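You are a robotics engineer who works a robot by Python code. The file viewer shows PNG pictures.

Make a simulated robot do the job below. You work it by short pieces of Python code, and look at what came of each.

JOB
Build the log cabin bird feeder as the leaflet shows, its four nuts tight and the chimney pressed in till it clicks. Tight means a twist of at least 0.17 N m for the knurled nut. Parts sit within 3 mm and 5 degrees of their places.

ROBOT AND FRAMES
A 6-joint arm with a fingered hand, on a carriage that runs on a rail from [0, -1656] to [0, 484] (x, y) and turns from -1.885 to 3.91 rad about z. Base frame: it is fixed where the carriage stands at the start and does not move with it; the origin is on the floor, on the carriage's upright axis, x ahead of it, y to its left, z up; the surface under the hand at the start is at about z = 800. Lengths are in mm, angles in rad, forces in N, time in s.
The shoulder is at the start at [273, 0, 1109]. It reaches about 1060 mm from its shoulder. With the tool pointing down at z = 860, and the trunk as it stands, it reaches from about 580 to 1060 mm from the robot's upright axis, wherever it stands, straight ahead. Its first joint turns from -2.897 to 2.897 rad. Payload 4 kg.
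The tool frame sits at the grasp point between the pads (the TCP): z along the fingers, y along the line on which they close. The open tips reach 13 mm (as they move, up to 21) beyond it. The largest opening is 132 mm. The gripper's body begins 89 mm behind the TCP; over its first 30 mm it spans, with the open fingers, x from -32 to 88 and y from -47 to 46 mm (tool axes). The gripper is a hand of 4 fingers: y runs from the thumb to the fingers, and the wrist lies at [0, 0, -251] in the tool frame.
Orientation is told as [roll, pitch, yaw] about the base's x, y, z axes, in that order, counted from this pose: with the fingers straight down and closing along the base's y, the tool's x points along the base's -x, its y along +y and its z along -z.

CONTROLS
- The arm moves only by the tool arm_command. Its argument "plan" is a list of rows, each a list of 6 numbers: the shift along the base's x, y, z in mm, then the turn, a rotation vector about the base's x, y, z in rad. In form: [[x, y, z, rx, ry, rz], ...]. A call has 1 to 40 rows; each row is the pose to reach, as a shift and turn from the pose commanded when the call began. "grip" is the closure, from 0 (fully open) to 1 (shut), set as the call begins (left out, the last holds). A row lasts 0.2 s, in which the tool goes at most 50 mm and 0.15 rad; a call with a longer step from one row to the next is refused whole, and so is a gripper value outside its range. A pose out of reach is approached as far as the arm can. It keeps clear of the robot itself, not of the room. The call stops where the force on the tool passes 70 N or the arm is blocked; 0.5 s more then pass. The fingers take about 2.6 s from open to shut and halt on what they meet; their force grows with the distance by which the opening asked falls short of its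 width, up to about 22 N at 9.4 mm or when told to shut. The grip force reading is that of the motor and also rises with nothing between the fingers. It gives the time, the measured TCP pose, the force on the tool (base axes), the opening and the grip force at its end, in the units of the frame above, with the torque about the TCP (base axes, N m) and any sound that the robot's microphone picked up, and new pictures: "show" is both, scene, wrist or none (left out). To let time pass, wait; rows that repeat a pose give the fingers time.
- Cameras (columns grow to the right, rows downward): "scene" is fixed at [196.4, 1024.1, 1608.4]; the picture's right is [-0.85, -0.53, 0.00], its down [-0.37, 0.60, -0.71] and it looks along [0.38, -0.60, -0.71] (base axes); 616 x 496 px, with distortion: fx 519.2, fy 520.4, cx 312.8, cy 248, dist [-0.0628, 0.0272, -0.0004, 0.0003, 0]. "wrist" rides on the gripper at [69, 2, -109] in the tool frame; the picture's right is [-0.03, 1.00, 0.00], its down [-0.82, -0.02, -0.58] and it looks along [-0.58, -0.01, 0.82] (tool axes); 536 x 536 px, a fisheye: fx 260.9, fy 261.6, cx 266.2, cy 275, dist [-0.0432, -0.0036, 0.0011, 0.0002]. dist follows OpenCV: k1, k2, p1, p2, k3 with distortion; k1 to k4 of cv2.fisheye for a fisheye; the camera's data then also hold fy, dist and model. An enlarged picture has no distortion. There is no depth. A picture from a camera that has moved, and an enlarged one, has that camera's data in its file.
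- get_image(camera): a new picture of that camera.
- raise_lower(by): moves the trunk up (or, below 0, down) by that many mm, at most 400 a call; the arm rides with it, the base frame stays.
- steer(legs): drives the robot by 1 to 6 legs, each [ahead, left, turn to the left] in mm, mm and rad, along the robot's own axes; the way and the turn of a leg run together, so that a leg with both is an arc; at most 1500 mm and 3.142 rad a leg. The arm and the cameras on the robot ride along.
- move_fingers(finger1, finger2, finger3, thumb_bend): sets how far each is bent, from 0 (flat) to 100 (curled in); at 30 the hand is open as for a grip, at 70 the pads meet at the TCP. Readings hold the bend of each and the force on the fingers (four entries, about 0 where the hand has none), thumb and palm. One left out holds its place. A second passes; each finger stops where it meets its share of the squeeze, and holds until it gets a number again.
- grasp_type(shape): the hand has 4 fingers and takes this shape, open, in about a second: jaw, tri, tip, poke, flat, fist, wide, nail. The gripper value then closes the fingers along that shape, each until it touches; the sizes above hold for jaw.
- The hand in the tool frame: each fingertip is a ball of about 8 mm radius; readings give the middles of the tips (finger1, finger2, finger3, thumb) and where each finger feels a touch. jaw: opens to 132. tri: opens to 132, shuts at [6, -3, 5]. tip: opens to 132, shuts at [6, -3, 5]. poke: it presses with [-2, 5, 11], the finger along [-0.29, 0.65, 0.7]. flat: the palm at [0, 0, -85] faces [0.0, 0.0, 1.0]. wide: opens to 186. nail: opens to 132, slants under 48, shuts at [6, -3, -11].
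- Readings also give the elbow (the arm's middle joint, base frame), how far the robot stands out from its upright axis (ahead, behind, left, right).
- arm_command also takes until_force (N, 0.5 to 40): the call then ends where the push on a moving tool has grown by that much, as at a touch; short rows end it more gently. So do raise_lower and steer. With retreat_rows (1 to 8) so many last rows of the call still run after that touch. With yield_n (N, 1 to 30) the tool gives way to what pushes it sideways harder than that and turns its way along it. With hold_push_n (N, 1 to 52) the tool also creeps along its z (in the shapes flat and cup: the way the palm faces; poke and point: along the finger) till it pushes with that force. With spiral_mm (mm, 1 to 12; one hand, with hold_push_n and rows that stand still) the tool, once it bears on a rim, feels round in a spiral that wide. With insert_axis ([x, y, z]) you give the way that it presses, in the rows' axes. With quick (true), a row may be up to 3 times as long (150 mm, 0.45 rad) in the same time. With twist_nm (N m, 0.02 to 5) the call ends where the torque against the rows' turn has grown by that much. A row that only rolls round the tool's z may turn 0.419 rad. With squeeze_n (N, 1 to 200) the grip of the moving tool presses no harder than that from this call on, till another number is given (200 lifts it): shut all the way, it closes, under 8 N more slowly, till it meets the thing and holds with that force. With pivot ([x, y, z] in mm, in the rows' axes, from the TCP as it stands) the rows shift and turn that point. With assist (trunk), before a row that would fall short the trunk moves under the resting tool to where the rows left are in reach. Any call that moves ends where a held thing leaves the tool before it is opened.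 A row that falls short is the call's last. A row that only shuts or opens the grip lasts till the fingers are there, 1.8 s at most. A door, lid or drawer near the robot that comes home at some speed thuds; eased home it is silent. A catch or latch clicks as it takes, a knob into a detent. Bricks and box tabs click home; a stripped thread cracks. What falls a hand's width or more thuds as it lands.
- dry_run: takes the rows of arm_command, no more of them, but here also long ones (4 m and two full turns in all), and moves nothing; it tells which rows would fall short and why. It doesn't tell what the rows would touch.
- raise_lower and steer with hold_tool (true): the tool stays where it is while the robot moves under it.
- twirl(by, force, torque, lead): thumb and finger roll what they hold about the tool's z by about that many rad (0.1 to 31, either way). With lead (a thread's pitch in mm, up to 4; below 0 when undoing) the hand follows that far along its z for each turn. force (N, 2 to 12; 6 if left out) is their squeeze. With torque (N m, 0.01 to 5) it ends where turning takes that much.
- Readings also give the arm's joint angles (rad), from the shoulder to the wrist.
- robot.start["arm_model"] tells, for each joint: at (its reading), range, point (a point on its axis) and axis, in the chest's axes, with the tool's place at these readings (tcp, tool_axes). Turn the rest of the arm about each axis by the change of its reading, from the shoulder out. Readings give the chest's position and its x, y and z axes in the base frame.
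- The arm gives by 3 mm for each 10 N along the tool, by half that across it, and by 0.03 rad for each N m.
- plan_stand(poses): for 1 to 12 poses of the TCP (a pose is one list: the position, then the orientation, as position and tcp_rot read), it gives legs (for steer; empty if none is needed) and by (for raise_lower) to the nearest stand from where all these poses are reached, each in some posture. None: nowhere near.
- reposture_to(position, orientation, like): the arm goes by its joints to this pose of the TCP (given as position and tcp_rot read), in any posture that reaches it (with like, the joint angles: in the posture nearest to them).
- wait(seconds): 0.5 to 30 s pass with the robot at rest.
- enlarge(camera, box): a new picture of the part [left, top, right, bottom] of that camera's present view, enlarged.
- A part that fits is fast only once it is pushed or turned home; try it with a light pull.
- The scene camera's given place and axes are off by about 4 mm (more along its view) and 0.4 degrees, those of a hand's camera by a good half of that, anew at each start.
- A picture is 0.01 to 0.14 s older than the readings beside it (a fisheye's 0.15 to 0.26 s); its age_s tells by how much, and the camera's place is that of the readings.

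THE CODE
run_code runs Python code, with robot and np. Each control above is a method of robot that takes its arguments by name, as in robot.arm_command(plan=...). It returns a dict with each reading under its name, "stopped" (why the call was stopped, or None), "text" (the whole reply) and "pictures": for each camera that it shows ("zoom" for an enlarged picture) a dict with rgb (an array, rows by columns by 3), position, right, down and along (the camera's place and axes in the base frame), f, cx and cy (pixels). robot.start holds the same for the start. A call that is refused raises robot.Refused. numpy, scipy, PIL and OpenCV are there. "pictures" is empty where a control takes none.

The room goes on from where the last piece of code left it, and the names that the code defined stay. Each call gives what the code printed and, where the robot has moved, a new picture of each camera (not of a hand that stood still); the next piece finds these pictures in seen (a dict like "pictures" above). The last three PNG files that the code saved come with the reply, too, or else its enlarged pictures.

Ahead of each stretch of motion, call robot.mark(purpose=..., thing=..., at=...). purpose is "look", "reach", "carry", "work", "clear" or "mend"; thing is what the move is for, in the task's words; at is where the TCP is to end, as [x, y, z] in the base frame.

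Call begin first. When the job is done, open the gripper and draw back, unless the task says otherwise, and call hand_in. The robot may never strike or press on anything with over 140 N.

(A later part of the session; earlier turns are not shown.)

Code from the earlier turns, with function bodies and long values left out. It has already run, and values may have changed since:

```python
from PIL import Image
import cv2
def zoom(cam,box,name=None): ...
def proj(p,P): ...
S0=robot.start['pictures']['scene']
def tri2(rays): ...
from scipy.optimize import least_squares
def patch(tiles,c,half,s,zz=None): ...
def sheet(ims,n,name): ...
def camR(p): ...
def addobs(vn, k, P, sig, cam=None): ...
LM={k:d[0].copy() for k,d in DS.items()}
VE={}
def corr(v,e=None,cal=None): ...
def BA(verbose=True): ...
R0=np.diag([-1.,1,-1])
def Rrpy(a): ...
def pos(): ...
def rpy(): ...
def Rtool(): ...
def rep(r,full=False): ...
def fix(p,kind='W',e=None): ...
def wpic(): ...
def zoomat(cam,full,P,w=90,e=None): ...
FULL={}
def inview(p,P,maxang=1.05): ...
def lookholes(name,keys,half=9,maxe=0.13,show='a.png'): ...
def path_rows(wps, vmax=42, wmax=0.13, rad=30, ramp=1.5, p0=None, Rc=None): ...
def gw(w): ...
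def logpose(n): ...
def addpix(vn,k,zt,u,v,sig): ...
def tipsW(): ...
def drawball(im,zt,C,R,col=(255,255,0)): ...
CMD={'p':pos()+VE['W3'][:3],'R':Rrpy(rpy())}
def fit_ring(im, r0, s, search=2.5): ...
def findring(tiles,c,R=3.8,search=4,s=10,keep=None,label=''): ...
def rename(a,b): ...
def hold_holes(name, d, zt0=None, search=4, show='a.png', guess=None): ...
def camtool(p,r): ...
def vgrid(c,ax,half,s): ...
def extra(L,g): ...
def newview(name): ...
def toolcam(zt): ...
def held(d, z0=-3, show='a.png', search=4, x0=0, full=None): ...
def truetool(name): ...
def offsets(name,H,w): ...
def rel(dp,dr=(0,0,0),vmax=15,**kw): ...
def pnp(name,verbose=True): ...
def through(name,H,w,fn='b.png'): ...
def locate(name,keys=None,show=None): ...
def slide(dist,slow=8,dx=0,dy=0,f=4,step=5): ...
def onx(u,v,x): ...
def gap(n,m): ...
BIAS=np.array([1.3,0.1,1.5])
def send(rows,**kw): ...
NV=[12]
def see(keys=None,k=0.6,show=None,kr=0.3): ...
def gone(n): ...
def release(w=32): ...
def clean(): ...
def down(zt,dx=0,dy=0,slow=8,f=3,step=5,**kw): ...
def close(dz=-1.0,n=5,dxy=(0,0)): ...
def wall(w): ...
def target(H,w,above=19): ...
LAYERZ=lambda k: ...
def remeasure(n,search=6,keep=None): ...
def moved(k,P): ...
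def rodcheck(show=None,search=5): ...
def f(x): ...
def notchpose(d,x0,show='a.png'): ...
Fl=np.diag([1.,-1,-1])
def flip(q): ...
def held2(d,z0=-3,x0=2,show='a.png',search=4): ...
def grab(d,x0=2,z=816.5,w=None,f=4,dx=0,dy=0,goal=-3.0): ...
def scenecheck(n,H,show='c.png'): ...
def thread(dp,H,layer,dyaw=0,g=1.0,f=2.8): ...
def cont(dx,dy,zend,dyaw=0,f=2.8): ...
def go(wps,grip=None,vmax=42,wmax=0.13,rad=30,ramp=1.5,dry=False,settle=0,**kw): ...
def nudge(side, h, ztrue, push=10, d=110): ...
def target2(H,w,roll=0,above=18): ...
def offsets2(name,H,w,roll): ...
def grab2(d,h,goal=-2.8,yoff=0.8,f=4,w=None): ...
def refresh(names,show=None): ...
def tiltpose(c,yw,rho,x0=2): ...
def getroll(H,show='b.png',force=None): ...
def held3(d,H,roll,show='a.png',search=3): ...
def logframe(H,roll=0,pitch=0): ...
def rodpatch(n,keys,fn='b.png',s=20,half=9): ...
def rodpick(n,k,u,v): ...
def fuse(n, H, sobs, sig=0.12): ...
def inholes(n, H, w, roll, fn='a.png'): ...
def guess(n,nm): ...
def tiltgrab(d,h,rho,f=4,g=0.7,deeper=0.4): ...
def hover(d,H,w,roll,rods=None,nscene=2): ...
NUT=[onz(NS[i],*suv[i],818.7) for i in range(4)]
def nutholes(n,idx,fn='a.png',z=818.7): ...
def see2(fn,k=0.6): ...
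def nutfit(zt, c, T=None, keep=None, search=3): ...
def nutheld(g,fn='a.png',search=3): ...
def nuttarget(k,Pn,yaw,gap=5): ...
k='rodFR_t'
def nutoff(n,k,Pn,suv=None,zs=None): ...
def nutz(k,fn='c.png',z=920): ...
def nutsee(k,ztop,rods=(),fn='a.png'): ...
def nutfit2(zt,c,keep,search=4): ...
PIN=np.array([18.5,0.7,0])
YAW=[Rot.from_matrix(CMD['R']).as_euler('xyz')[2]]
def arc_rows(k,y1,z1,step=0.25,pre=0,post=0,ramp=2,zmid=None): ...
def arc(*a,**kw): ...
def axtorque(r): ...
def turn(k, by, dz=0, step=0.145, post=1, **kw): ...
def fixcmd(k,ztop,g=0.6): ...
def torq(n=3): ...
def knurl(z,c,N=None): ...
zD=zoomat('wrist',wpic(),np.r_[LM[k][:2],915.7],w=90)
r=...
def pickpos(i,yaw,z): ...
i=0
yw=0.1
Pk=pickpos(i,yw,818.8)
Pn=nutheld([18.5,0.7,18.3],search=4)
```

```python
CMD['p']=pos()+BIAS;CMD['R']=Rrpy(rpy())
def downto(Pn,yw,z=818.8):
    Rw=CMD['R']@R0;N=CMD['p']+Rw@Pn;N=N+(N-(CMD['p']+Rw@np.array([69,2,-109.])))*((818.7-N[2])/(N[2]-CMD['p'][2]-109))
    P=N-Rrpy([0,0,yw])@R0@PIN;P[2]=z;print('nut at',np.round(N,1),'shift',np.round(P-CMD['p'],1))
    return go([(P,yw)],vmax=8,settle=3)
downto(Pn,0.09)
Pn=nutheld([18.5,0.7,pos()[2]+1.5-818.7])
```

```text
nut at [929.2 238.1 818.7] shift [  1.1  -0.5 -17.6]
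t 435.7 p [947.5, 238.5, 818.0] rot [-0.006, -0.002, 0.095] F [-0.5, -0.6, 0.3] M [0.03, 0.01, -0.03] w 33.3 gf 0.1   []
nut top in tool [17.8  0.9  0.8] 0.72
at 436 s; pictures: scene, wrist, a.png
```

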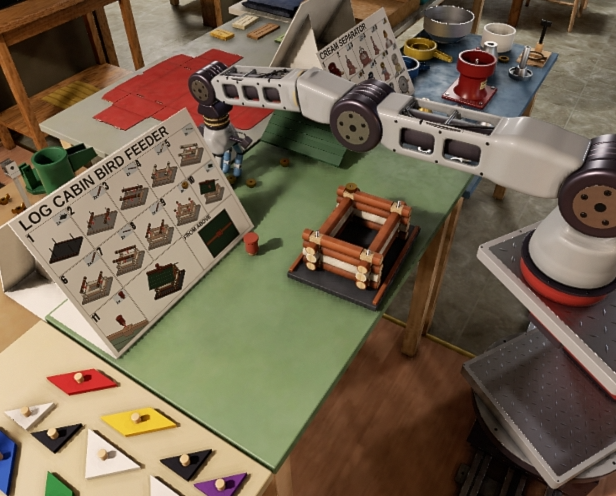

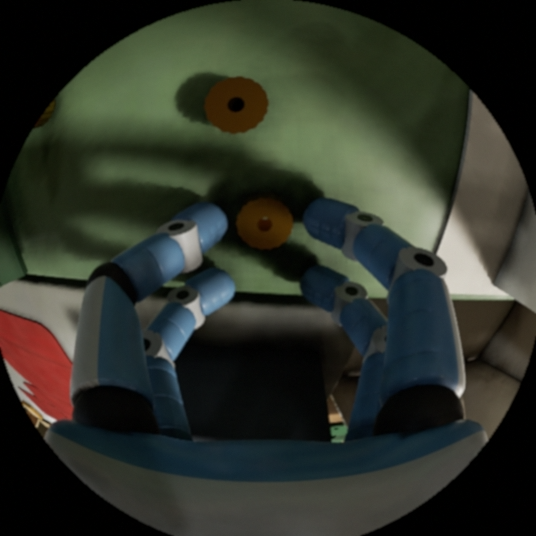

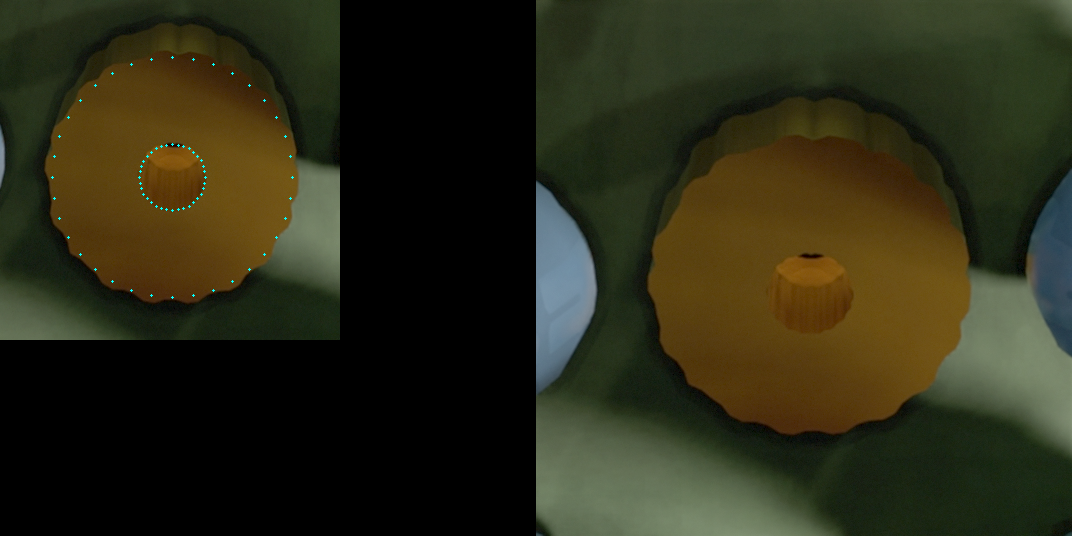

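```python
r=send([[0]*6]*7,grip=1.0,squeeze_n=7);print(r['finger forces'],r['touch'])
Pn=nutheld([18.2,0.7,0.8],fn='b.png')
if min(r['finger forces'][0],r['finger forces'][4])>3 and abs(Pn[0]-18.3)<1.6:
    k='rodNL_t';yw=1.72;T=LM[k]+[0,0,7+14]-Rrpy([0,0,yw])@R0@Pn
    robot.mark(purpose="carry",thing="second knurled nut",at=T.tolist())
    go([(CMD['p']+[0,0,60],None),([760,255,975],0.7),(T+[0,0,35],yw),(T,yw)],settle=3,rad=40)
    YAW[0]=yw;Pn=nutheld(Pn)
    n='W%d'%NV[0];NV[0]+=1;newview(n);VE[n]=np.zeros(6);fuse(n,None,[])
    rodpatch(n,['rodFL_t','rodNR_t','rodFR_t']);zs=nutz(k)
```

```text
t 437.9 p [947.5, 238.5, 817.9] rot [-0.006, -0.002, 0.095] F [-0.2, 0.5, -0.7] M [0.01, 0.02, -0.02] w 13.4 gf 7.2   []
[5.6, 0.1, 0.0, 0.1, 5.7, 0.1] [[19.3, 12.0, 5.4], None, None, [17.9, -12.1, 4.6]]
nut top in tool [17.5  0.9  0.8] 0.76
t 442.1 p [475.2, 386.2, 936.0] rot [-0.005, -0.004, 1.72] F [0.6, -0.2, -0.2] M [0.01, 0.0, -0.01] w 13.4 gf 6.9   []
nut top in tool [17.   1.   0.8] 0.72
fuse 0 [-0.0924 -0.1555  0.3693  0.0002  0.0002  0.0004  0.    ] sd [0.64 0.64 0.67] max res 0.4
at 442 s; pictures: scene, wrist, a.png, b.png, c.png
```

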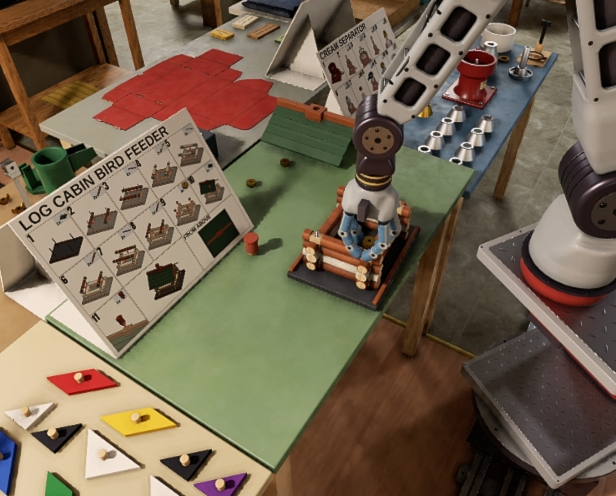

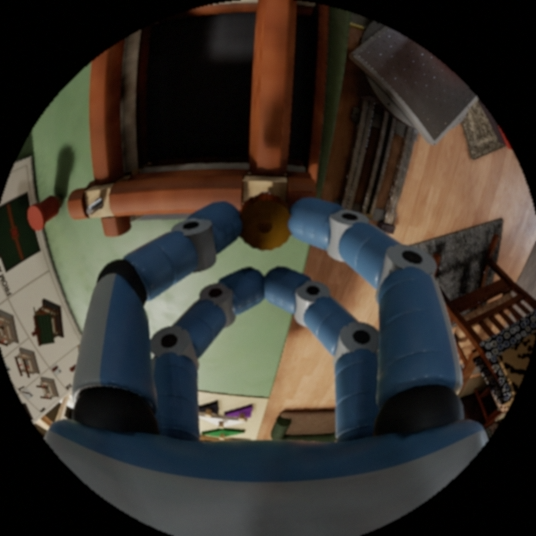

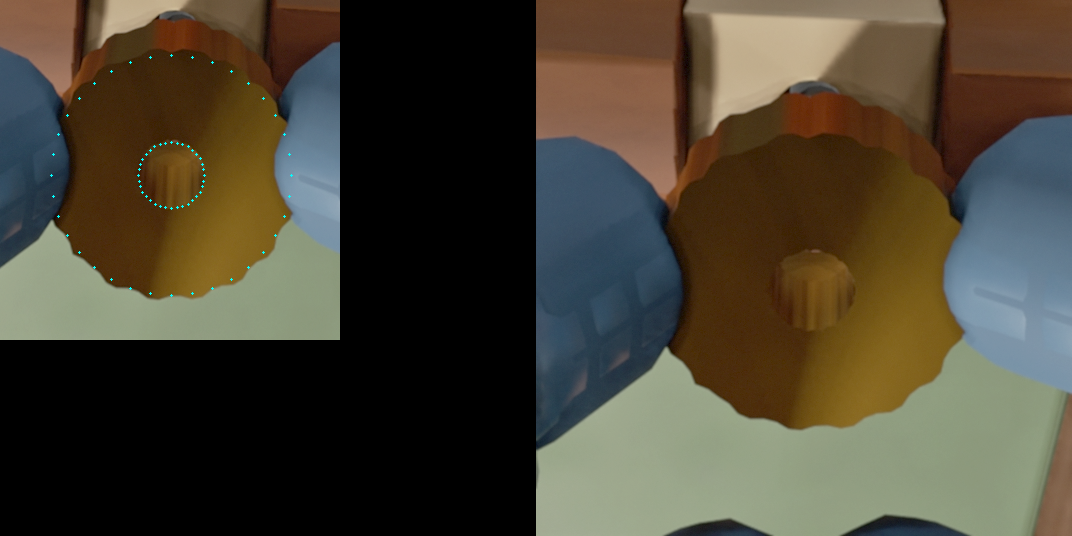

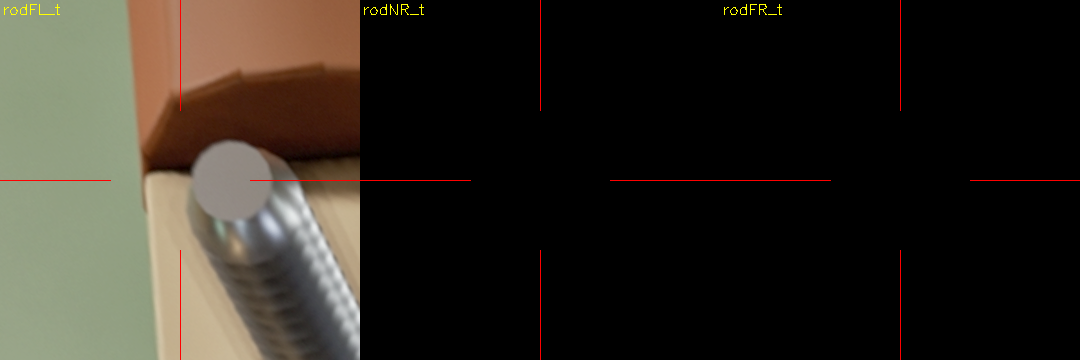

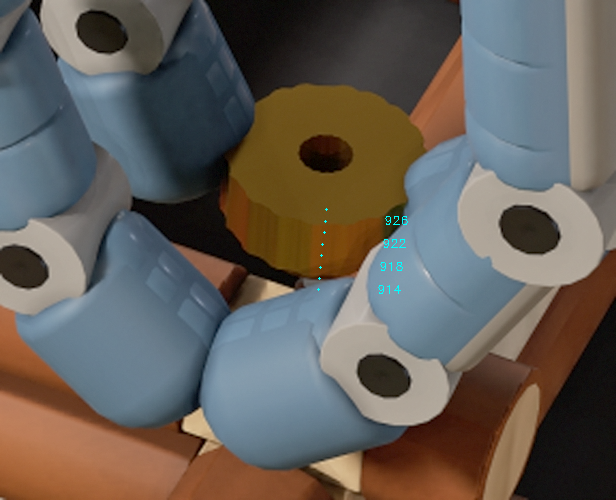

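```python
rodpick(n,'rodFL_t',232,180)
off=nutoff(n,k,Pn,(326,153),zs)
zt=zoomat('wrist',FULL[n],np.r_[LM[k][:2],902],w=70,e=VE[n]);im=(255*(zt['rgb']/255.)**0.7).astype(np.uint8).copy()
for a in np.linspace(0,2*np.pi,36,endpoint=False):
    for rr,col in((3,(255,0,0)),(4.2,(0,255,255))):
        u,v=proj(zt,np.r_[LM[k][:2]+rr*np.array([np.cos(a),np.sin(a)]),902]);cv2.circle(im,(int(round(u)),int(round(v))),1,col,-1)
Image.fromarray(im).save('a.png')
```

```text
fuse 1 [ 0.1929  2.4199  0.2291  0.0004  0.0005  0.0007 -2.1487] sd [0.23 0.22 0.32] max res 3.1
true [476.82 389.05 937.01] true-cmd [ 0.26  1.31 -0.36] rpy [-0.005  -0.0039  1.7196] rod - nut bottom [-0.15 -1.86 -4.57]
at 442 s; pictures: a.png
```

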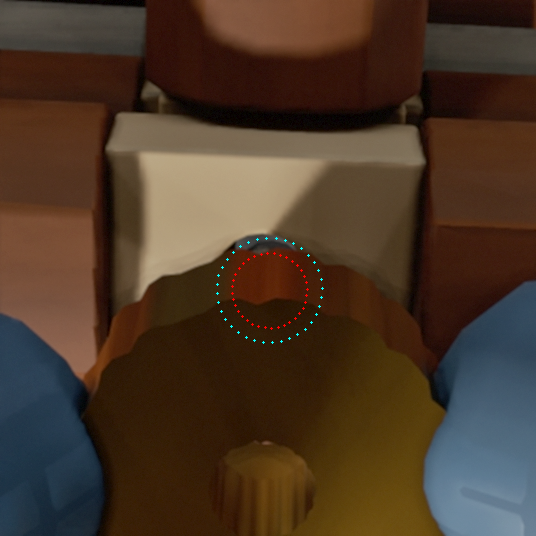

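```python
def knurlfit(cam,c,sect=None,s=14,show=None):
    im=patch([cam],c,18,s).astype(np.float32);im=cv2.GaussianBlur(im,(0,0),1.0);L=np.log(im+8)
    pts=[];cc=18*s
    for a in np.linspace(0,2*np.pi,360,endpoint=False):
        if sect is not None and not sect(a): continue
        rr=np.arange(10.8,14,0.04);u=(cc+rr*s*np.cos(a)).astype(np.float32);v=(cc+rr*s*np.sin(a)).astype(np.float32)
        pr=cv2.remap(L,u[None],v[None],cv2.INTER_LINEAR)[0];g=np.linalg.norm(np.gradient(pr,axis=0),axis=1);j=g.argmax();pts.append((u[j],v[j]))
    pts=np.array(pts);f=lambda x:np.hypot(pts[:,0]-x[0],pts[:,1]-x[1])-x[2]
    x=least_squares(f,[cc,cc,12.2*s],loss='cauchy',f_scale=3).x
    o=(255*(im/255.)**0.6).astype(np.uint8)
    for q in pts: cv2.circle(o,(int(q[0]),int(q[1])),1,(255,0,0),-1)
    cv2.circle(o,(int(x[0]),int(x[1])),int(x[2]),(0,255,255),1)
    print('centre',np.round([c[0]+18-x[1]/s,c[1]+18-x[0]/s],2),'r',round(x[2]/s,3));return o
o1=knurlfit(zD,np.r_[LM['rodFR_t'][:2],915.55])
full=toolcam(wpic());u,v=proj(full,Pn);zt=toolcam(zoom('wrist',[int(u-45),int(v-45),int(u-45)+90,int(v-45)+90]))
o2=knurlfit(flip(zt),Fl@Pn,sect=lambda a:abs(np.sin(a))>0.6)
sheet([o1,o2],2,'a.png')
```

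```text
centre [599.64 219.88] r 12.442
centre [17.24 -1.04] r 12.404
at 442 s; pictures: a.png
```

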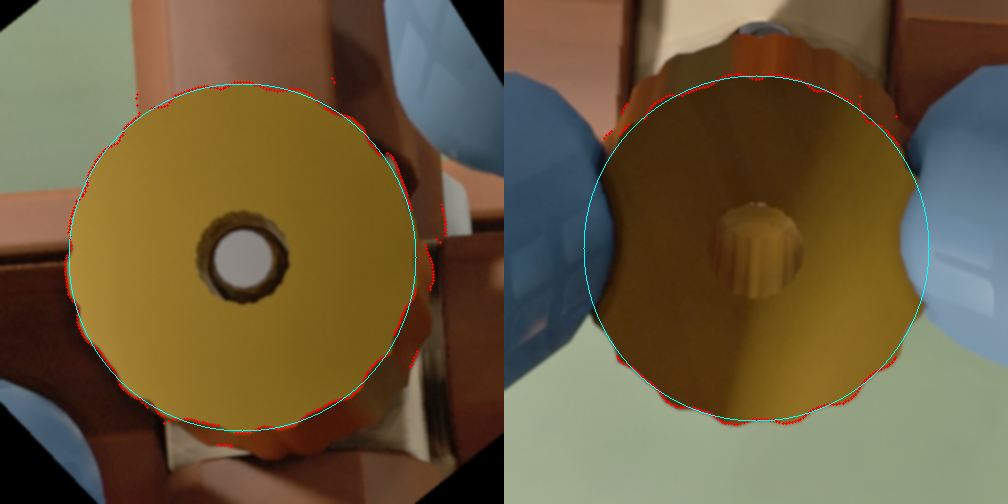

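```python
def lowernut(dxy,ztop_now,zend=919.0,f=2):
    D=ztop_now-zend;nn=int(np.ceil(D/2.2));rows=[[dxy[0]*min(1,(j+1)/2),dxy[1]*min(1,(j+1)/2),-D*max(0,j)/nn,0,0,0] for j in range(nn+1)]
    r=send(rows,until_force=f);return r
p,Rw=truetool(n);zt0=937.0;z0=pos()[2];E0=np.r_[p[:2]-pos()[:2]]
r=lowernut([-0.1,-1.1],zt0);print('nut top about',zt0+pos()[2]-z0,r['text'][-200:])
zs=nutz(k)
```

```text
t 445.0 p [475.7, 386.6, 918.0] rot [-0.005, -0.004, 1.72] F [-1.4, 1.3, -0.2] M [0.0, 0.02, -0.04] w 13.1 gf 6.4 STOP stopped in row 10: the force on the tool changed by as much as was asked; the commanded pose now lies on the row's line, as far along as the tool got []
nut top about 919.0 99, 0.0], [-0.8499, 0.5269, 0.0], [0.0, 0.0, 1.0]]
stopped in row 10: the force on the tool changed by as much as was asked; the commanded pose now lies on the row's line, as far along as the tool got
at 445 s; pictures: scene, wrist, c.png
```

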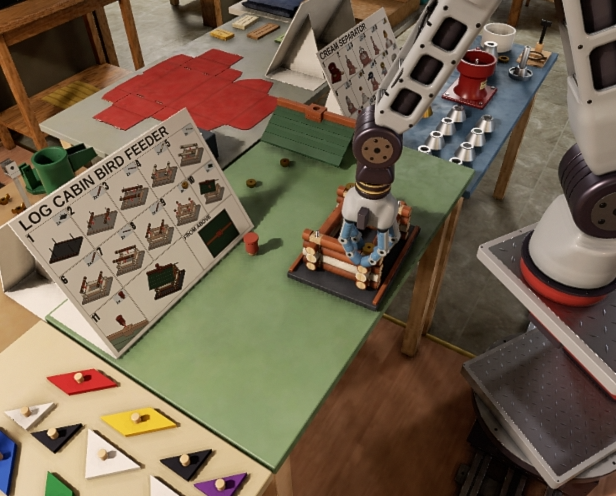

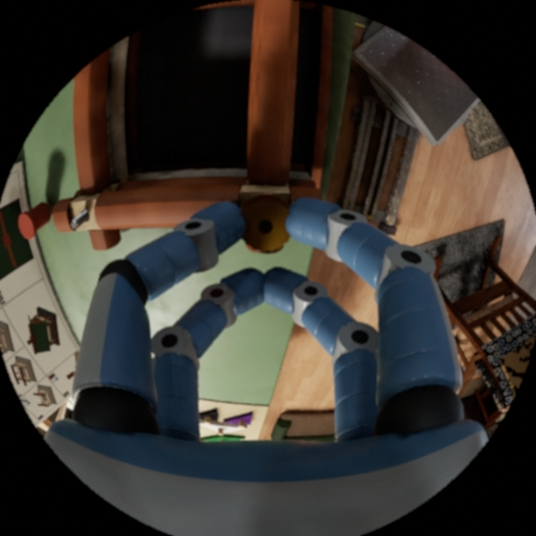

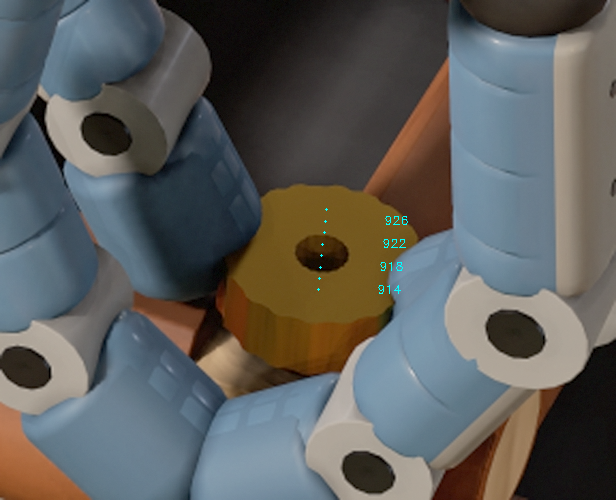

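```python
PIN0=PIN.copy()
robot.mark(purpose="work",thing="knurled nut on the near left rod",at=[467,385,919])
PIN[:]=[17.6,0.9,0]
r,d=turn(k,5.62,-1.1,step=0.149,twist_nm=0.15)
PIN[:]=PIN0
zs=nutz(k);rodcheck()
```

```text
t 453.4 p [464.3, 382.1, 917.3] rot [-0.002, -0.003, 2.389] F [-0.6, 0.9, -0.1] M [0.04, -0.02, 0.02] w 11.4 gf 7.0   []
   turned 5.62 yaw -3.9 axis torque 0.017 meanF None ff [5.4, 0.0, 0.1, 0.0, 5.1, 0.1] touch [[17.8, 10.7, 4.1], None, None, [19.3, -12.0, 4.8]]
rods {'NL': ([4.7, 4.9], 0.4), 'FL': ([-0.1, 0.1], 0.96), 'NR': ([-3.3, 4.2], 0.56), 'FR': ([0.8, -2.6], 0.34)}
at 453 s; pictures: scene, wrist, c.png
```

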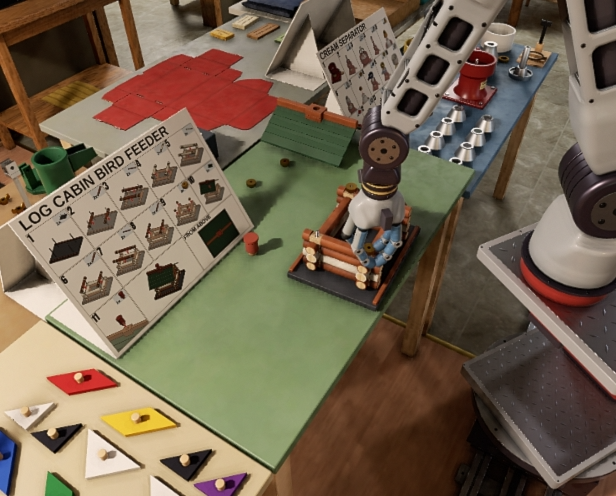

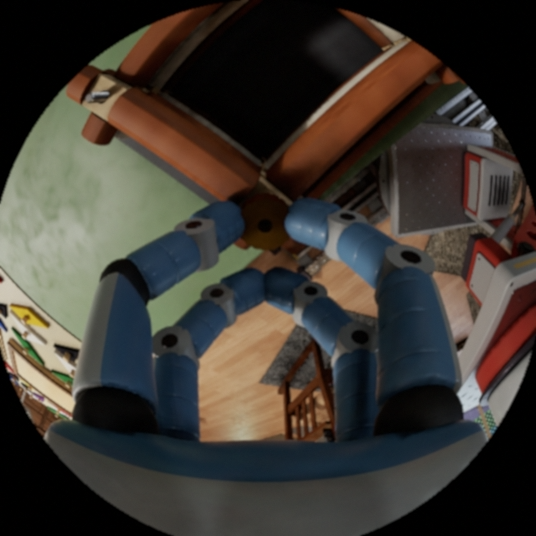

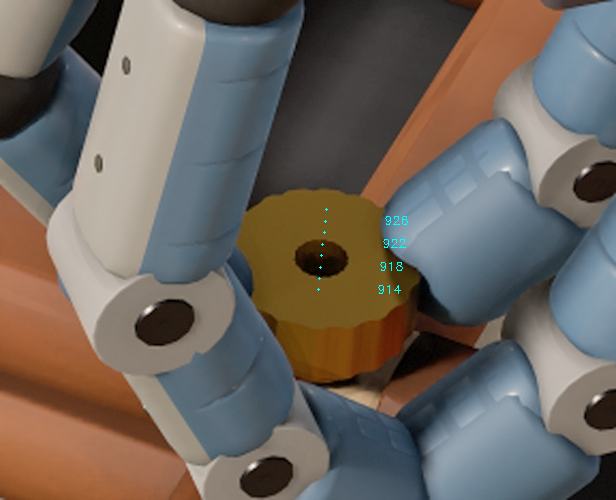

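```python
def back(k,y1,z,ztop,zmid=923,w=34,g=0.6):
    CMD['p'][:2]=(LM[k]-Rrpy([0,0,YAW[0]])@R0@PIN)[:2]
    r=arc(k,y1,z,step=0.3,pre=2,post=3,zmid=zmid,ramp=3,grip=gw(w),quick=True)
    n=nutsee(k,ztop);p,Rw=truetool(n);e=p-CMD['p'];print('true-cmd',np.round(e,2),'nut axis in tool',np.round(Rw.T@(np.r_[LM[k][:2],ztop]-p),2))
    return e
def stroke(k,e,z,by,dz,sq=9,tw=0.15,step=0.149,g=0.6,pre=4):
    CMD['p'][:2]+=g*np.clip(e[:2],-2.5,2.5)
    r=arc(k,YAW[0],z,pre=pre,grip=1.0,squeeze_n=sq)
    return turn(k,by,dz,step=step,twist_nm=tw)
e=back(k,1.72,919.5,919.45)
```

```text
t 460.0 p [476.7, 387.2, 918.0] rot [-0.002, 0.001, 1.726] F [-0.8, -0.3, 0.1] M [-0.01, 0.05, -0.02] w 33.7 gf 0.0   []
   yaw 1.72 ff [0.4, 0.0, 0.0, 0.0, 0.1, 0.0] touch [[16.4, 24.3, 14.6], None, None, None]
fuse 0 [-0.0334  0.1179 -0.2709 -0.0006  0.0001 -0.0005  0.    ] sd [0.64 0.64 0.66] max res 0.9
fuse 1 [-0.2503  0.8794  0.06   -0.0005  0.0001 -0.0005  0.    ] sd [0.17 0.32 0.64] max res 1.0
true-cmd [ 1.6  -0.75  0.61] nut axis in tool [17.51  2.3   0.64]
at 460 s; pictures: scene, wrist, a.png
```

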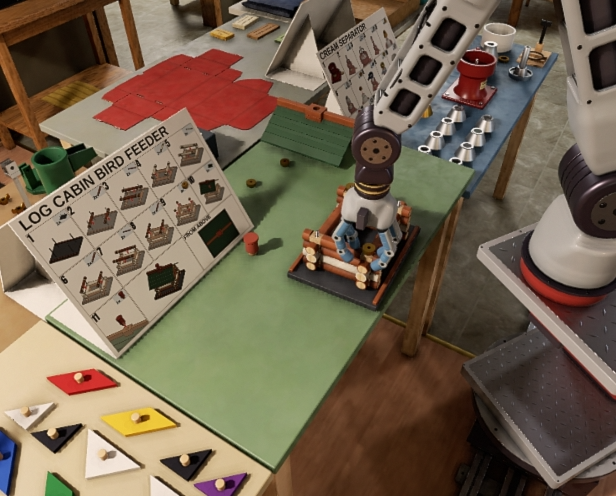

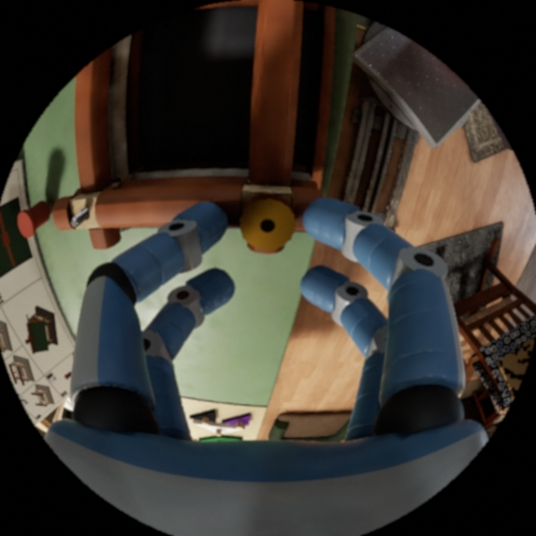

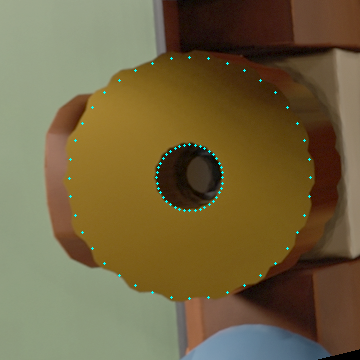

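```python
r,d=stroke(k,e,919.9,5.62,-0.6)
zs=nutz(k)
if not r['stopped']: e=back(k,1.72,919.8,918.55)
```

```text
t 461.5 p [475.2, 386.1, 919.2] rot [-0.002, -0.001, 1.726] F [0.5, 0.2, -0.6] M [0.03, -0.01, -0.03] w 14.6 gf 5.5   []
   yaw 1.72 ff [0.4, 0.1, 0.1, 0.0, 0.1, 0.1] touch [[18.7, 12.2, 4.9], None, None, None]
t 469.8 p [465.1, 382.0, 918.2] rot [-0.006, -0.002, 2.388] F [0.2, -1.2, -0.1] M [0.03, -0.04, 0.0] w 12.4 gf 8.8   []
   turned 5.62 yaw -3.9 axis torque 0.013 meanF None ff [8.9, 0.0, 0.0, 0.0, 7.8, 0.0] touch [[17.1, 10.3, 4.9], None, None, [17.9, -11.5, 5.2]]
t 476.3 p [474.9, 385.9, 918.2] rot [-0.004, -0.002, 1.724] F [0.4, -0.5, 1.2] M [-0.02, -0.01, 0.0] w 33.6 gf 0.1   []
   yaw 1.72 ff [0.0, 0.1, 0.0, 0.0, 0.0, 0.0] touch None
fuse 0 [-0.3472 -0.4895 -0.2857 -0.0009  0.0001  0.0003  0.    ] sd [0.67 0.7  0.66] max res 1.0
fuse 1 [-0.2757  1.0756  0.1912 -0.0006  0.0001  0.0003  0.    ] sd [0.17 0.35 0.68] max res 2.3
true-cmd [ 0.41 -0.62  0.68] nut axis in tool [17.83  1.08  1.85]
at 476 s; pictures: scene, wrist, c.png, a.png
```

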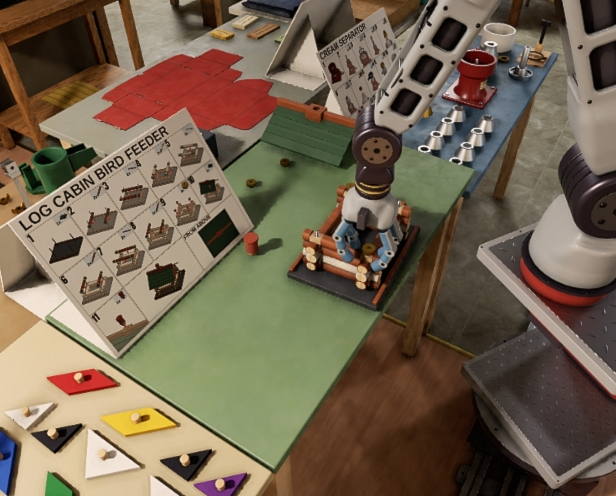

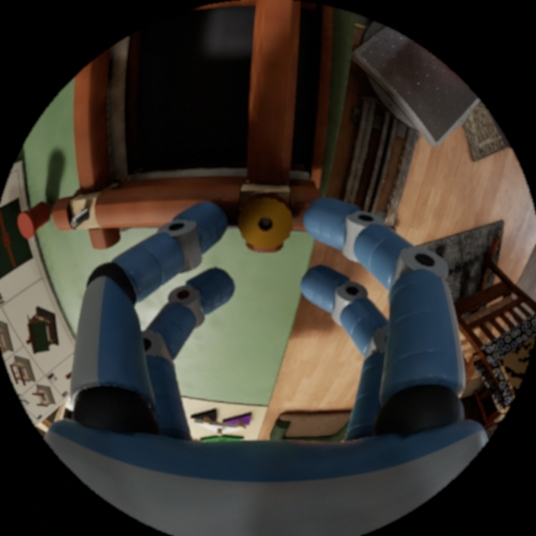

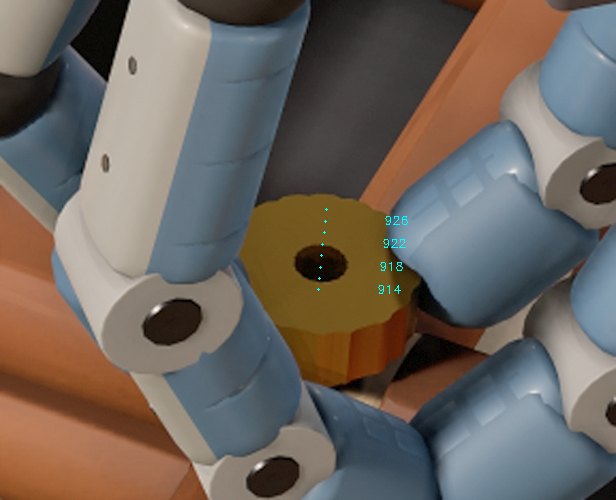

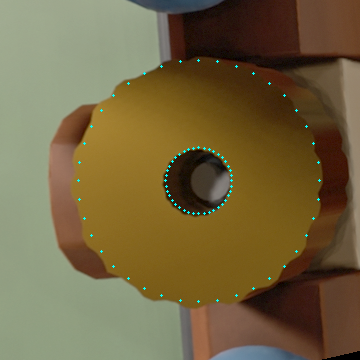

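```python
r,d=stroke(k,e,919.4,5.62,-0.4,pre=5)
if not r['stopped']:
    e=back(k,1.72,919.6,917.7)
    r,d=stroke(k,e,919.2,5.62,-0.3,pre=5)
    zs=nutz(k)
    if not r['stopped']: e=back(k,1.72,919.5,916.8)
```

```text
t 478.3 p [475.3, 385.7, 918.0] rot [-0.004, -0.004, 1.724] F [-0.2, 0.5, -0.2] M [0.01, -0.02, -0.01] w 14.4 gf 9.0   []
   yaw 1.72 ff [6.4, 0.0, 0.0, 0.0, 7.0, 0.0] touch [[18.9, 11.8, 3.9], None, None, [18.4, -10.3, 5.5]]
t 486.5 p [464.7, 382.0, 917.5] rot [0.0, -0.003, 2.389] F [0.9, 0.0, -0.4] M [-0.01, 0.0, 0.01] w 14.2 gf 8.7   []
   turned 5.62 yaw -3.9 axis torque -0.002 meanF None ff [7.7, 0.0, 0.0, 0.1, 7.8, 0.1] touch [[17.6, 11.8, 3.5], None, None, [18.6, -10.7, 5.2]]
t 493.1 p [476.1, 387.3, 919.2] rot [-0.001, -0.002, 1.722] F [0.1, 0.0, -0.5] M [0.0, 0.02, 0.0] w 34.9 gf 0.1   []
   yaw 1.72 ff [0.0, 0.0, 0.1, 0.1, 0.0, 0.0] touch None
fuse 0 [ 0.4428  0.2514  0.1436  0.0002  0.     -0.0005  0.    ] sd [0.69 0.66 0.64] max res 0.6
fuse 1 [ 0.0825  1.5591  0.5809  0.0003  0.0001 -0.0005  0.    ] sd [0.17 0.33 0.66] max res 1.7
true-cmd [ 0.38 -0.24  1.4 ] nut axis in tool [18.21  1.1   3.27]
t 495.4 p [476.0, 387.0, 918.2] rot [-0.001, -0.002, 1.722] F [-0.8, 0.6, -0.2] M [0.0, -0.02, -0.05] w 12.6 gf 8.7   []
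   yaw 1.72 ff [8.0, 0.0, 0.0, 0.0, 8.2, 0.0] touch [[18.3, 12.4, 5.1], None, None, [18.1, -10.1, 4.9]]
t 503.9 p [464.4, 382.3, 917.0] rot [-0.002, 0.002, 2.385] F [0.0, 0.3, -0.2] M [0.0, -0.02, 0.02] w 11.9 gf 8.6   []
   turned 5.62 yaw -3.9 axis torque 0.016 meanF None ff [7.6, 0.1, 0.1, 0.1, 8.3, 0.1] touch [[18.2, 11.1, 5.1], None, None, [19.1, -11.0, 4.7]]
t 510.5 p [475.2, 387.5, 917.6] rot [-0.004, 0.001, 1.721] F [-0.4, 0.1, 0.2] M [0.02, -0.04, 0.02] w 33.5 gf 0.0   []
   yaw 1.72 ff [0.1, 0.0, 0.0, 0.0, 0.0, 0.0] touch None
fuse 0 [-0.3906  0.2696 -0.1925 -0.0003  0.0004  0.      0.    ] sd [0.68 0.66 0.65] max res 0.4
fuse 1 [-0.4634  1.8606  0.2772 -0.0002  0.0004  0.      0.    ] sd [0.17 0.33 0.68] max res 2.1
true-cmd [0.6  0.23 0.27] nut axis in tool [18.64  1.36  2.97]
at 511 s; pictures: scene, wrist, c.png, a.png
```

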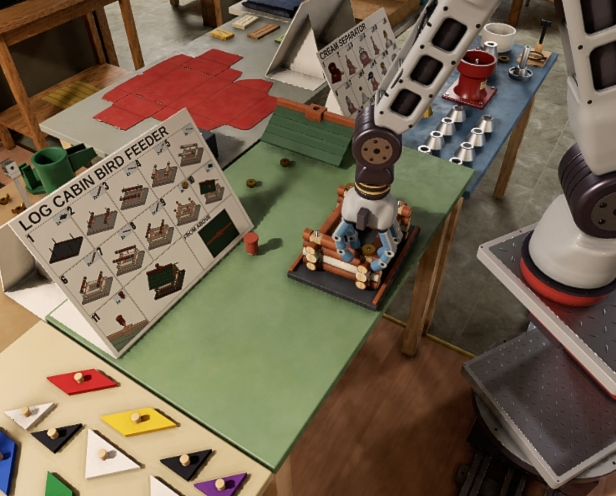

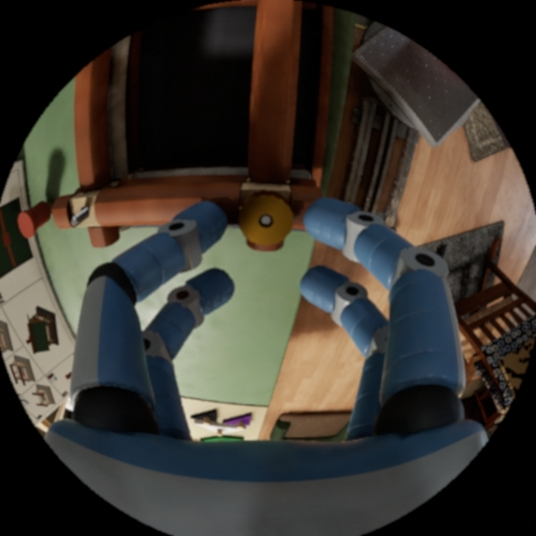

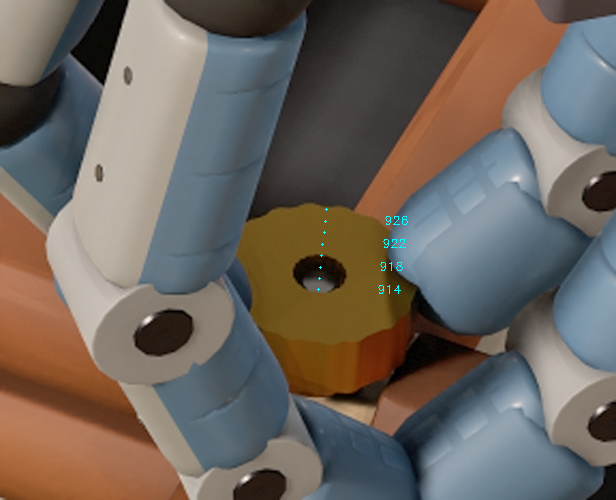

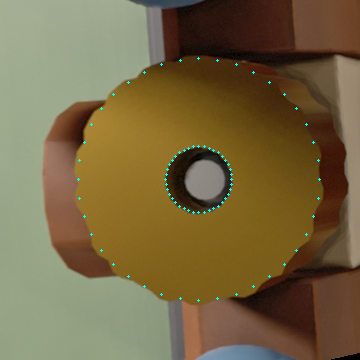

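```python
r,d=stroke(k,e,918.7,5.62,-0.3,sq=12,pre=5,tw=0.18)
zs=nutz(k);print(r['fingertips'])
```

```text
t 512.6 p [475.3, 386.4, 917.9] rot [-0.004, 0.001, 1.721] F [0.4, 0.3, -0.2] M [0.01, 0.01, -0.03] w 12.8 gf 11.5   []
   yaw 1.72 ff [10.6, 0.0, 0.0, 0.0, 11.3, 0.1] touch [[19.2, 11.9, 5.0], None, None, [18.1, -12.0, 4.8]]
t 522.0 p [463.9, 382.0, 917.6] rot [-0.004, -0.001, 2.401] F [0.0, -0.6, -0.8] M [0.0, 0.0, 0.19] w 12.0 gf 12.0 STOP stopped in row 40: the torque grew by the amount asked; the commanded pose is now the measured one []
   turned 5.602 yaw -3.882 axis torque 0.198 meanF None ff [13.2, 0.0, 0.0, 0.0, 13.0, 0.0] touch [[16.4, 11.4, 5.3], None, None, [19.1, -12.2, 5.2]]
[[18.3, 16.8, 4.5], [-18.4, 5.5, 4.3], [-18.5, -4.3, 4.5], [18.2, -17.4, 4.7]]
at 522 s; pictures: scene, wrist, c.png
```

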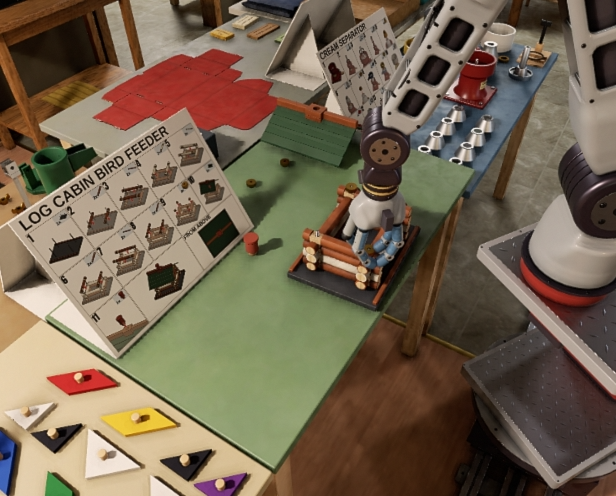

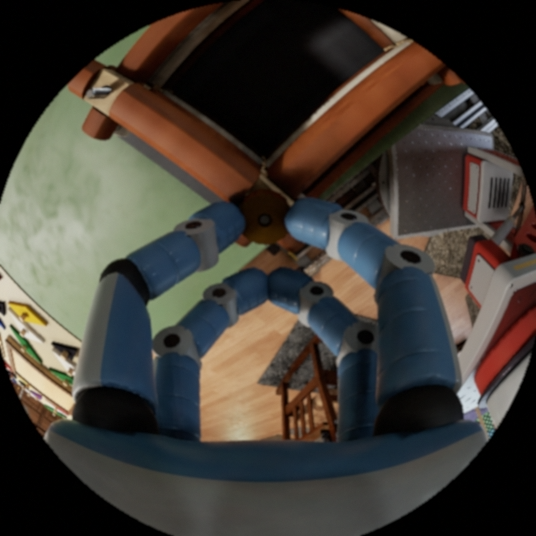

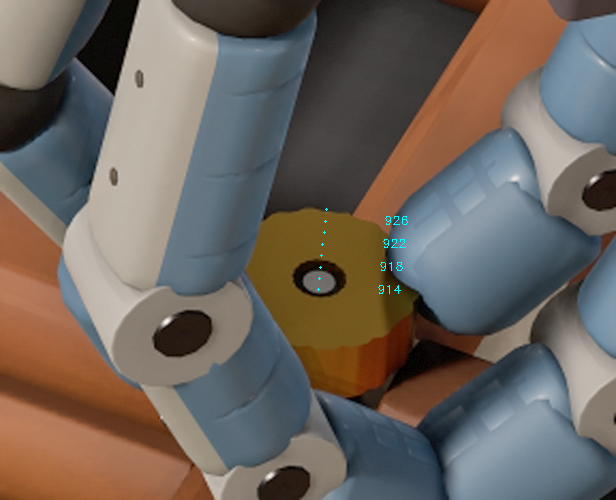

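```python
CMD['p'][2]=pos()[2]+1.5
def back2(k,y1,z,ztop,w=32):
    CMD['p'][:2]=(LM[k]-Rrpy([0,0,YAW[0]])@R0@PIN)[:2]
    r=arc(k,y1,z,step=0.25,pre=2,post=3,ramp=2,grip=gw(w),quick=True)
    n=nutsee(k,ztop);p,Rw=truetool(n);e=p-CMD['p'];print('true-cmd',np.round(e,2),'nut axis in tool',np.round(Rw.T@(np.r_[LM[k][:2],ztop]-p),2))
    return e
e=back2(k,-2.5,916.8,915.9);zs=nutz(k)
```

```text
t 525.8 p [462.3, 358.4, 915.2] rot [-0.003, -0.001, -2.505] F [-0.5, 0.0, 0.4] M [0.0, 0.02, -0.01] w 31.4 gf 0.0   []
   yaw -2.5 ff [0.0, 0.0, 0.0, 0.1, 0.0, 0.0] touch None
fuse 0 [ 0.8309 -0.4161 -0.4632 -0.0005 -0.0002  0.0002  0.    ] sd [0.81 0.68 0.69] max res 0.9
fuse 1 [-0.2677  0.7934 -0.4286 -0.0004 -0.      0.0001  0.    ] sd [0.28 0.23 0.66] max res 2.2
true-cmd [-1.38  0.35  0.4 ] nut axis in tool [19.4   1.71  1.29]
at 526 s; pictures: scene, wrist, a.png, c.png
```

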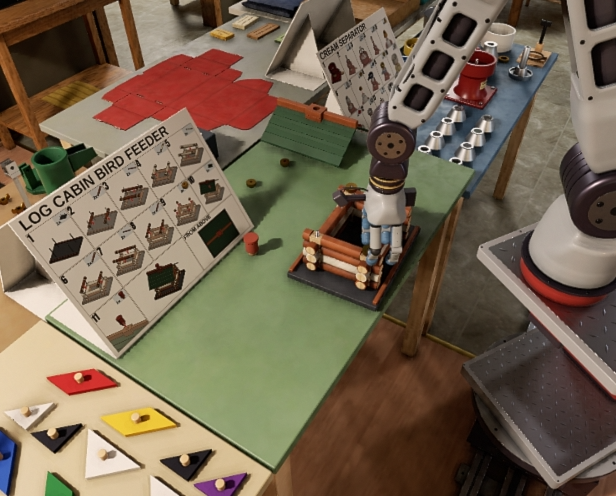

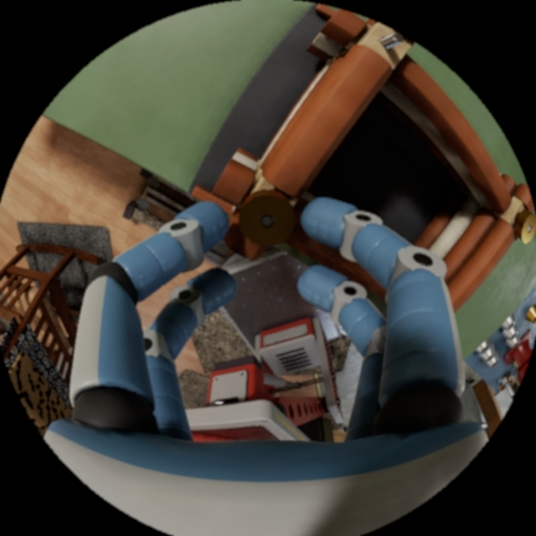

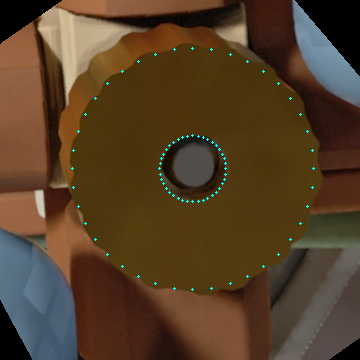

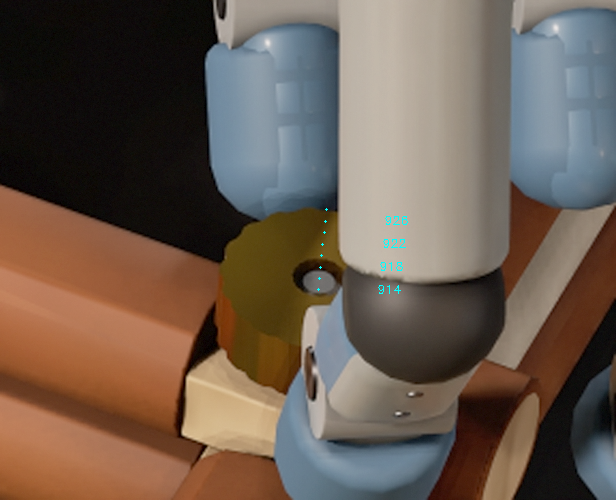

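```python
def final(k,e,z,by=1.2,tw=0.24,g=0.6):
    CMD['p'][:2]+=g*np.clip(e[:2],-2.5,2.5)
    r=arc(k,YAW[0],z,pre=8,grip=1.0,squeeze_n=200);print('start torque',round(axtorque(r),3),r.get('mean force'))
    if min(r['finger forces'][0],r['finger forces'][4])<12: print('weak pinch');return r
    r,d=turn(k,by,0.0,step=0.06,post=2,twist_nm=tw);torq(2);print(r['fingertips'],[l for l in r['text'].split('\n') if 'sound' in l or 'crack' in l or 'hear' in l])
    return r
r=final(k,e,916.6)
```

```text
t 528.1 p [461.1, 356.6, 914.9] rot [-0.004, -0.003, -2.507] F [-3.5, -3.0, -0.4] M [-0.03, 0.03, 0.0] w 13.4 gf 22.3   []
   yaw -2.5 ff [18.5, 0.0, 0.0, 0.0, 18.0, 0.0] touch [[20.3, 12.8, 5.1], None, None, [19.2, -11.7, 4.3]]
start torque 0.01 None
t 532.7 p [459.7, 371.9, 915.3] rot [-0.002, -0.004, 3.03] F [-0.6, -0.3, -0.3] M [0.03, -0.01, 0.12] w 13.4 gf 22.0 STOP stopped in row 15: the torque grew by the amount asked; the commanded pose is now the measured one []
   turned 0.753 yaw -3.253 axis torque 0.127 meanF None ff [21.3, 0.1, 0.0, 0.0, 20.4, 0.0] touch [[18.4, 12.1, 5.3], None, None, [18.0, -12.2, 3.6]]
[-0.05, 0.03, 0.14] [-0.34, -0.99, -0.15] 0.159 [21.3, 0.0, 0.1, 0.0, 20.2, 0.1] [459.7, 372.0, 915.3]
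[0.01, -0.04, 0.16] [-0.22, -0.86, -0.44] 0.176 [21.3, 0.1, 0.1, 0.0, 20.6, 0.1] [459.7, 372.0, 915.3]
mean 0.16771055762292422
[[18.1, 16.1, 4.9], [-18.8, 5.3, 3.3], [-17.9, -3.1, 4.1], [18.1, -16.1, 3.7]] []
at 534 s; pictures: scene, wrist
```

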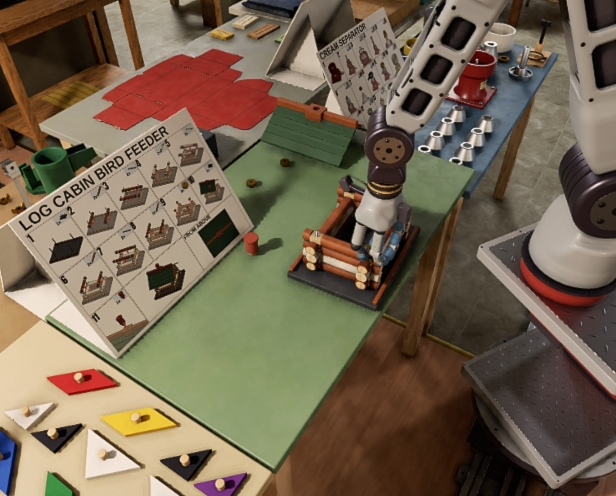

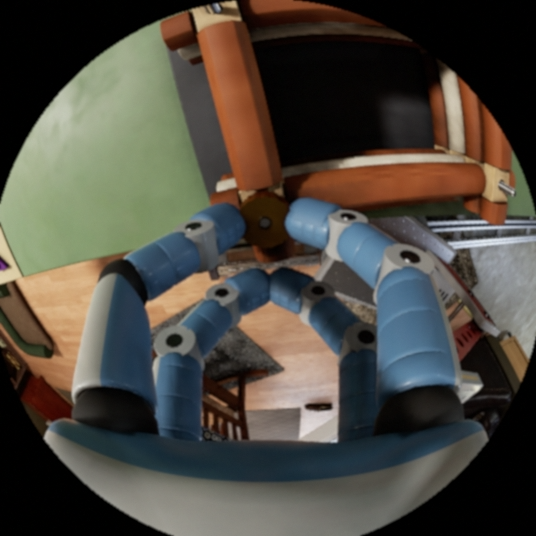

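```python
r,d=turn(k,0.55,0.0,step=0.05,post=2,twist_nm=0.14);torq(2);print(r['fingertips'],[l for l in r['text'].split('\n') if 'sound' in l or 'crack' in l or 'hear' in l])
```

```text
t 536.5 p [460.2, 377.0, 915.0] rot [-0.001, -0.006, 2.794] F [-1.0, -0.6, -0.3] M [-0.01, -0.02, 0.24] w 13.4 gf 21.9 STOP stopped in row 6: the torque grew by the amount asked; the commanded pose is now the measured one []
   turned 0.236 yaw -3.489 axis torque 0.257 meanF None ff [22.8, 0.0, 0.0, 0.1, 22.0, 0.0] touch [[18.2, 12.2, 4.5], None, None, [19.6, -11.6, 4.1]]
[0.02, 0.02, 0.22] [-0.68, -1.26, 0.15] 0.246 [22.8, 0.1, 0.1, 0.1, 21.8, 0.0] [460.2, 377.0, 915.0]
[-0.01, -0.03, 0.23] [-0.68, -0.9, 0.21] 0.25 [22.8, 0.0, 0.0, 0.0, 21.8, 0.1] [460.2, 377.1, 915.0]
mean 0.24825989102448337
[[18.7, 15.8, 4.7], [-18.8, 5.3, 3.3], [-17.9, -3.1, 4.1], [18.7, -16.6, 3.7]] []
at 538 s; pictures: scene, wrist
```

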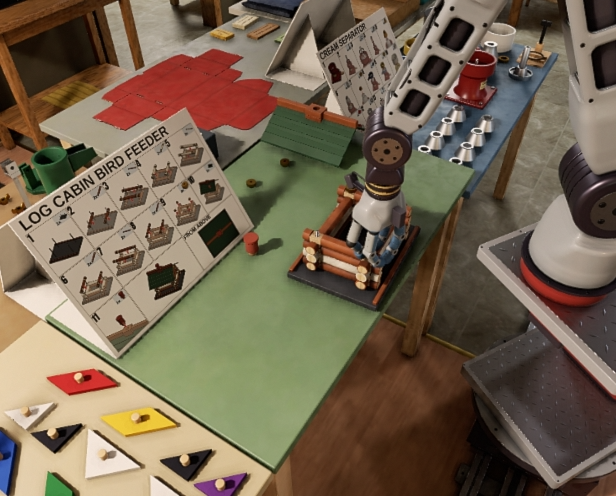

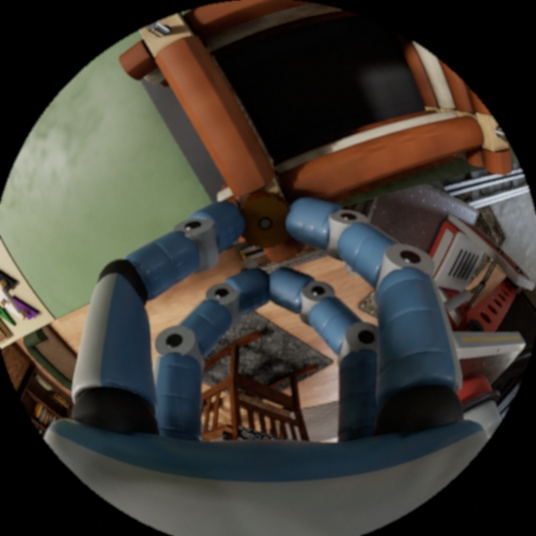

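```python
CMD['p']=pos()+BIAS;CMD['R']=Rrpy(rpy())
zs=zoomat('scene',S0,np.array([850,0,840.]),w=150);Image.fromarray((255*(zs['rgb']/255.)**0.7).astype(np.uint8)).save('c.png')
ZROOF0=zs
```

```text
at 538 s; pictures: c.png
```

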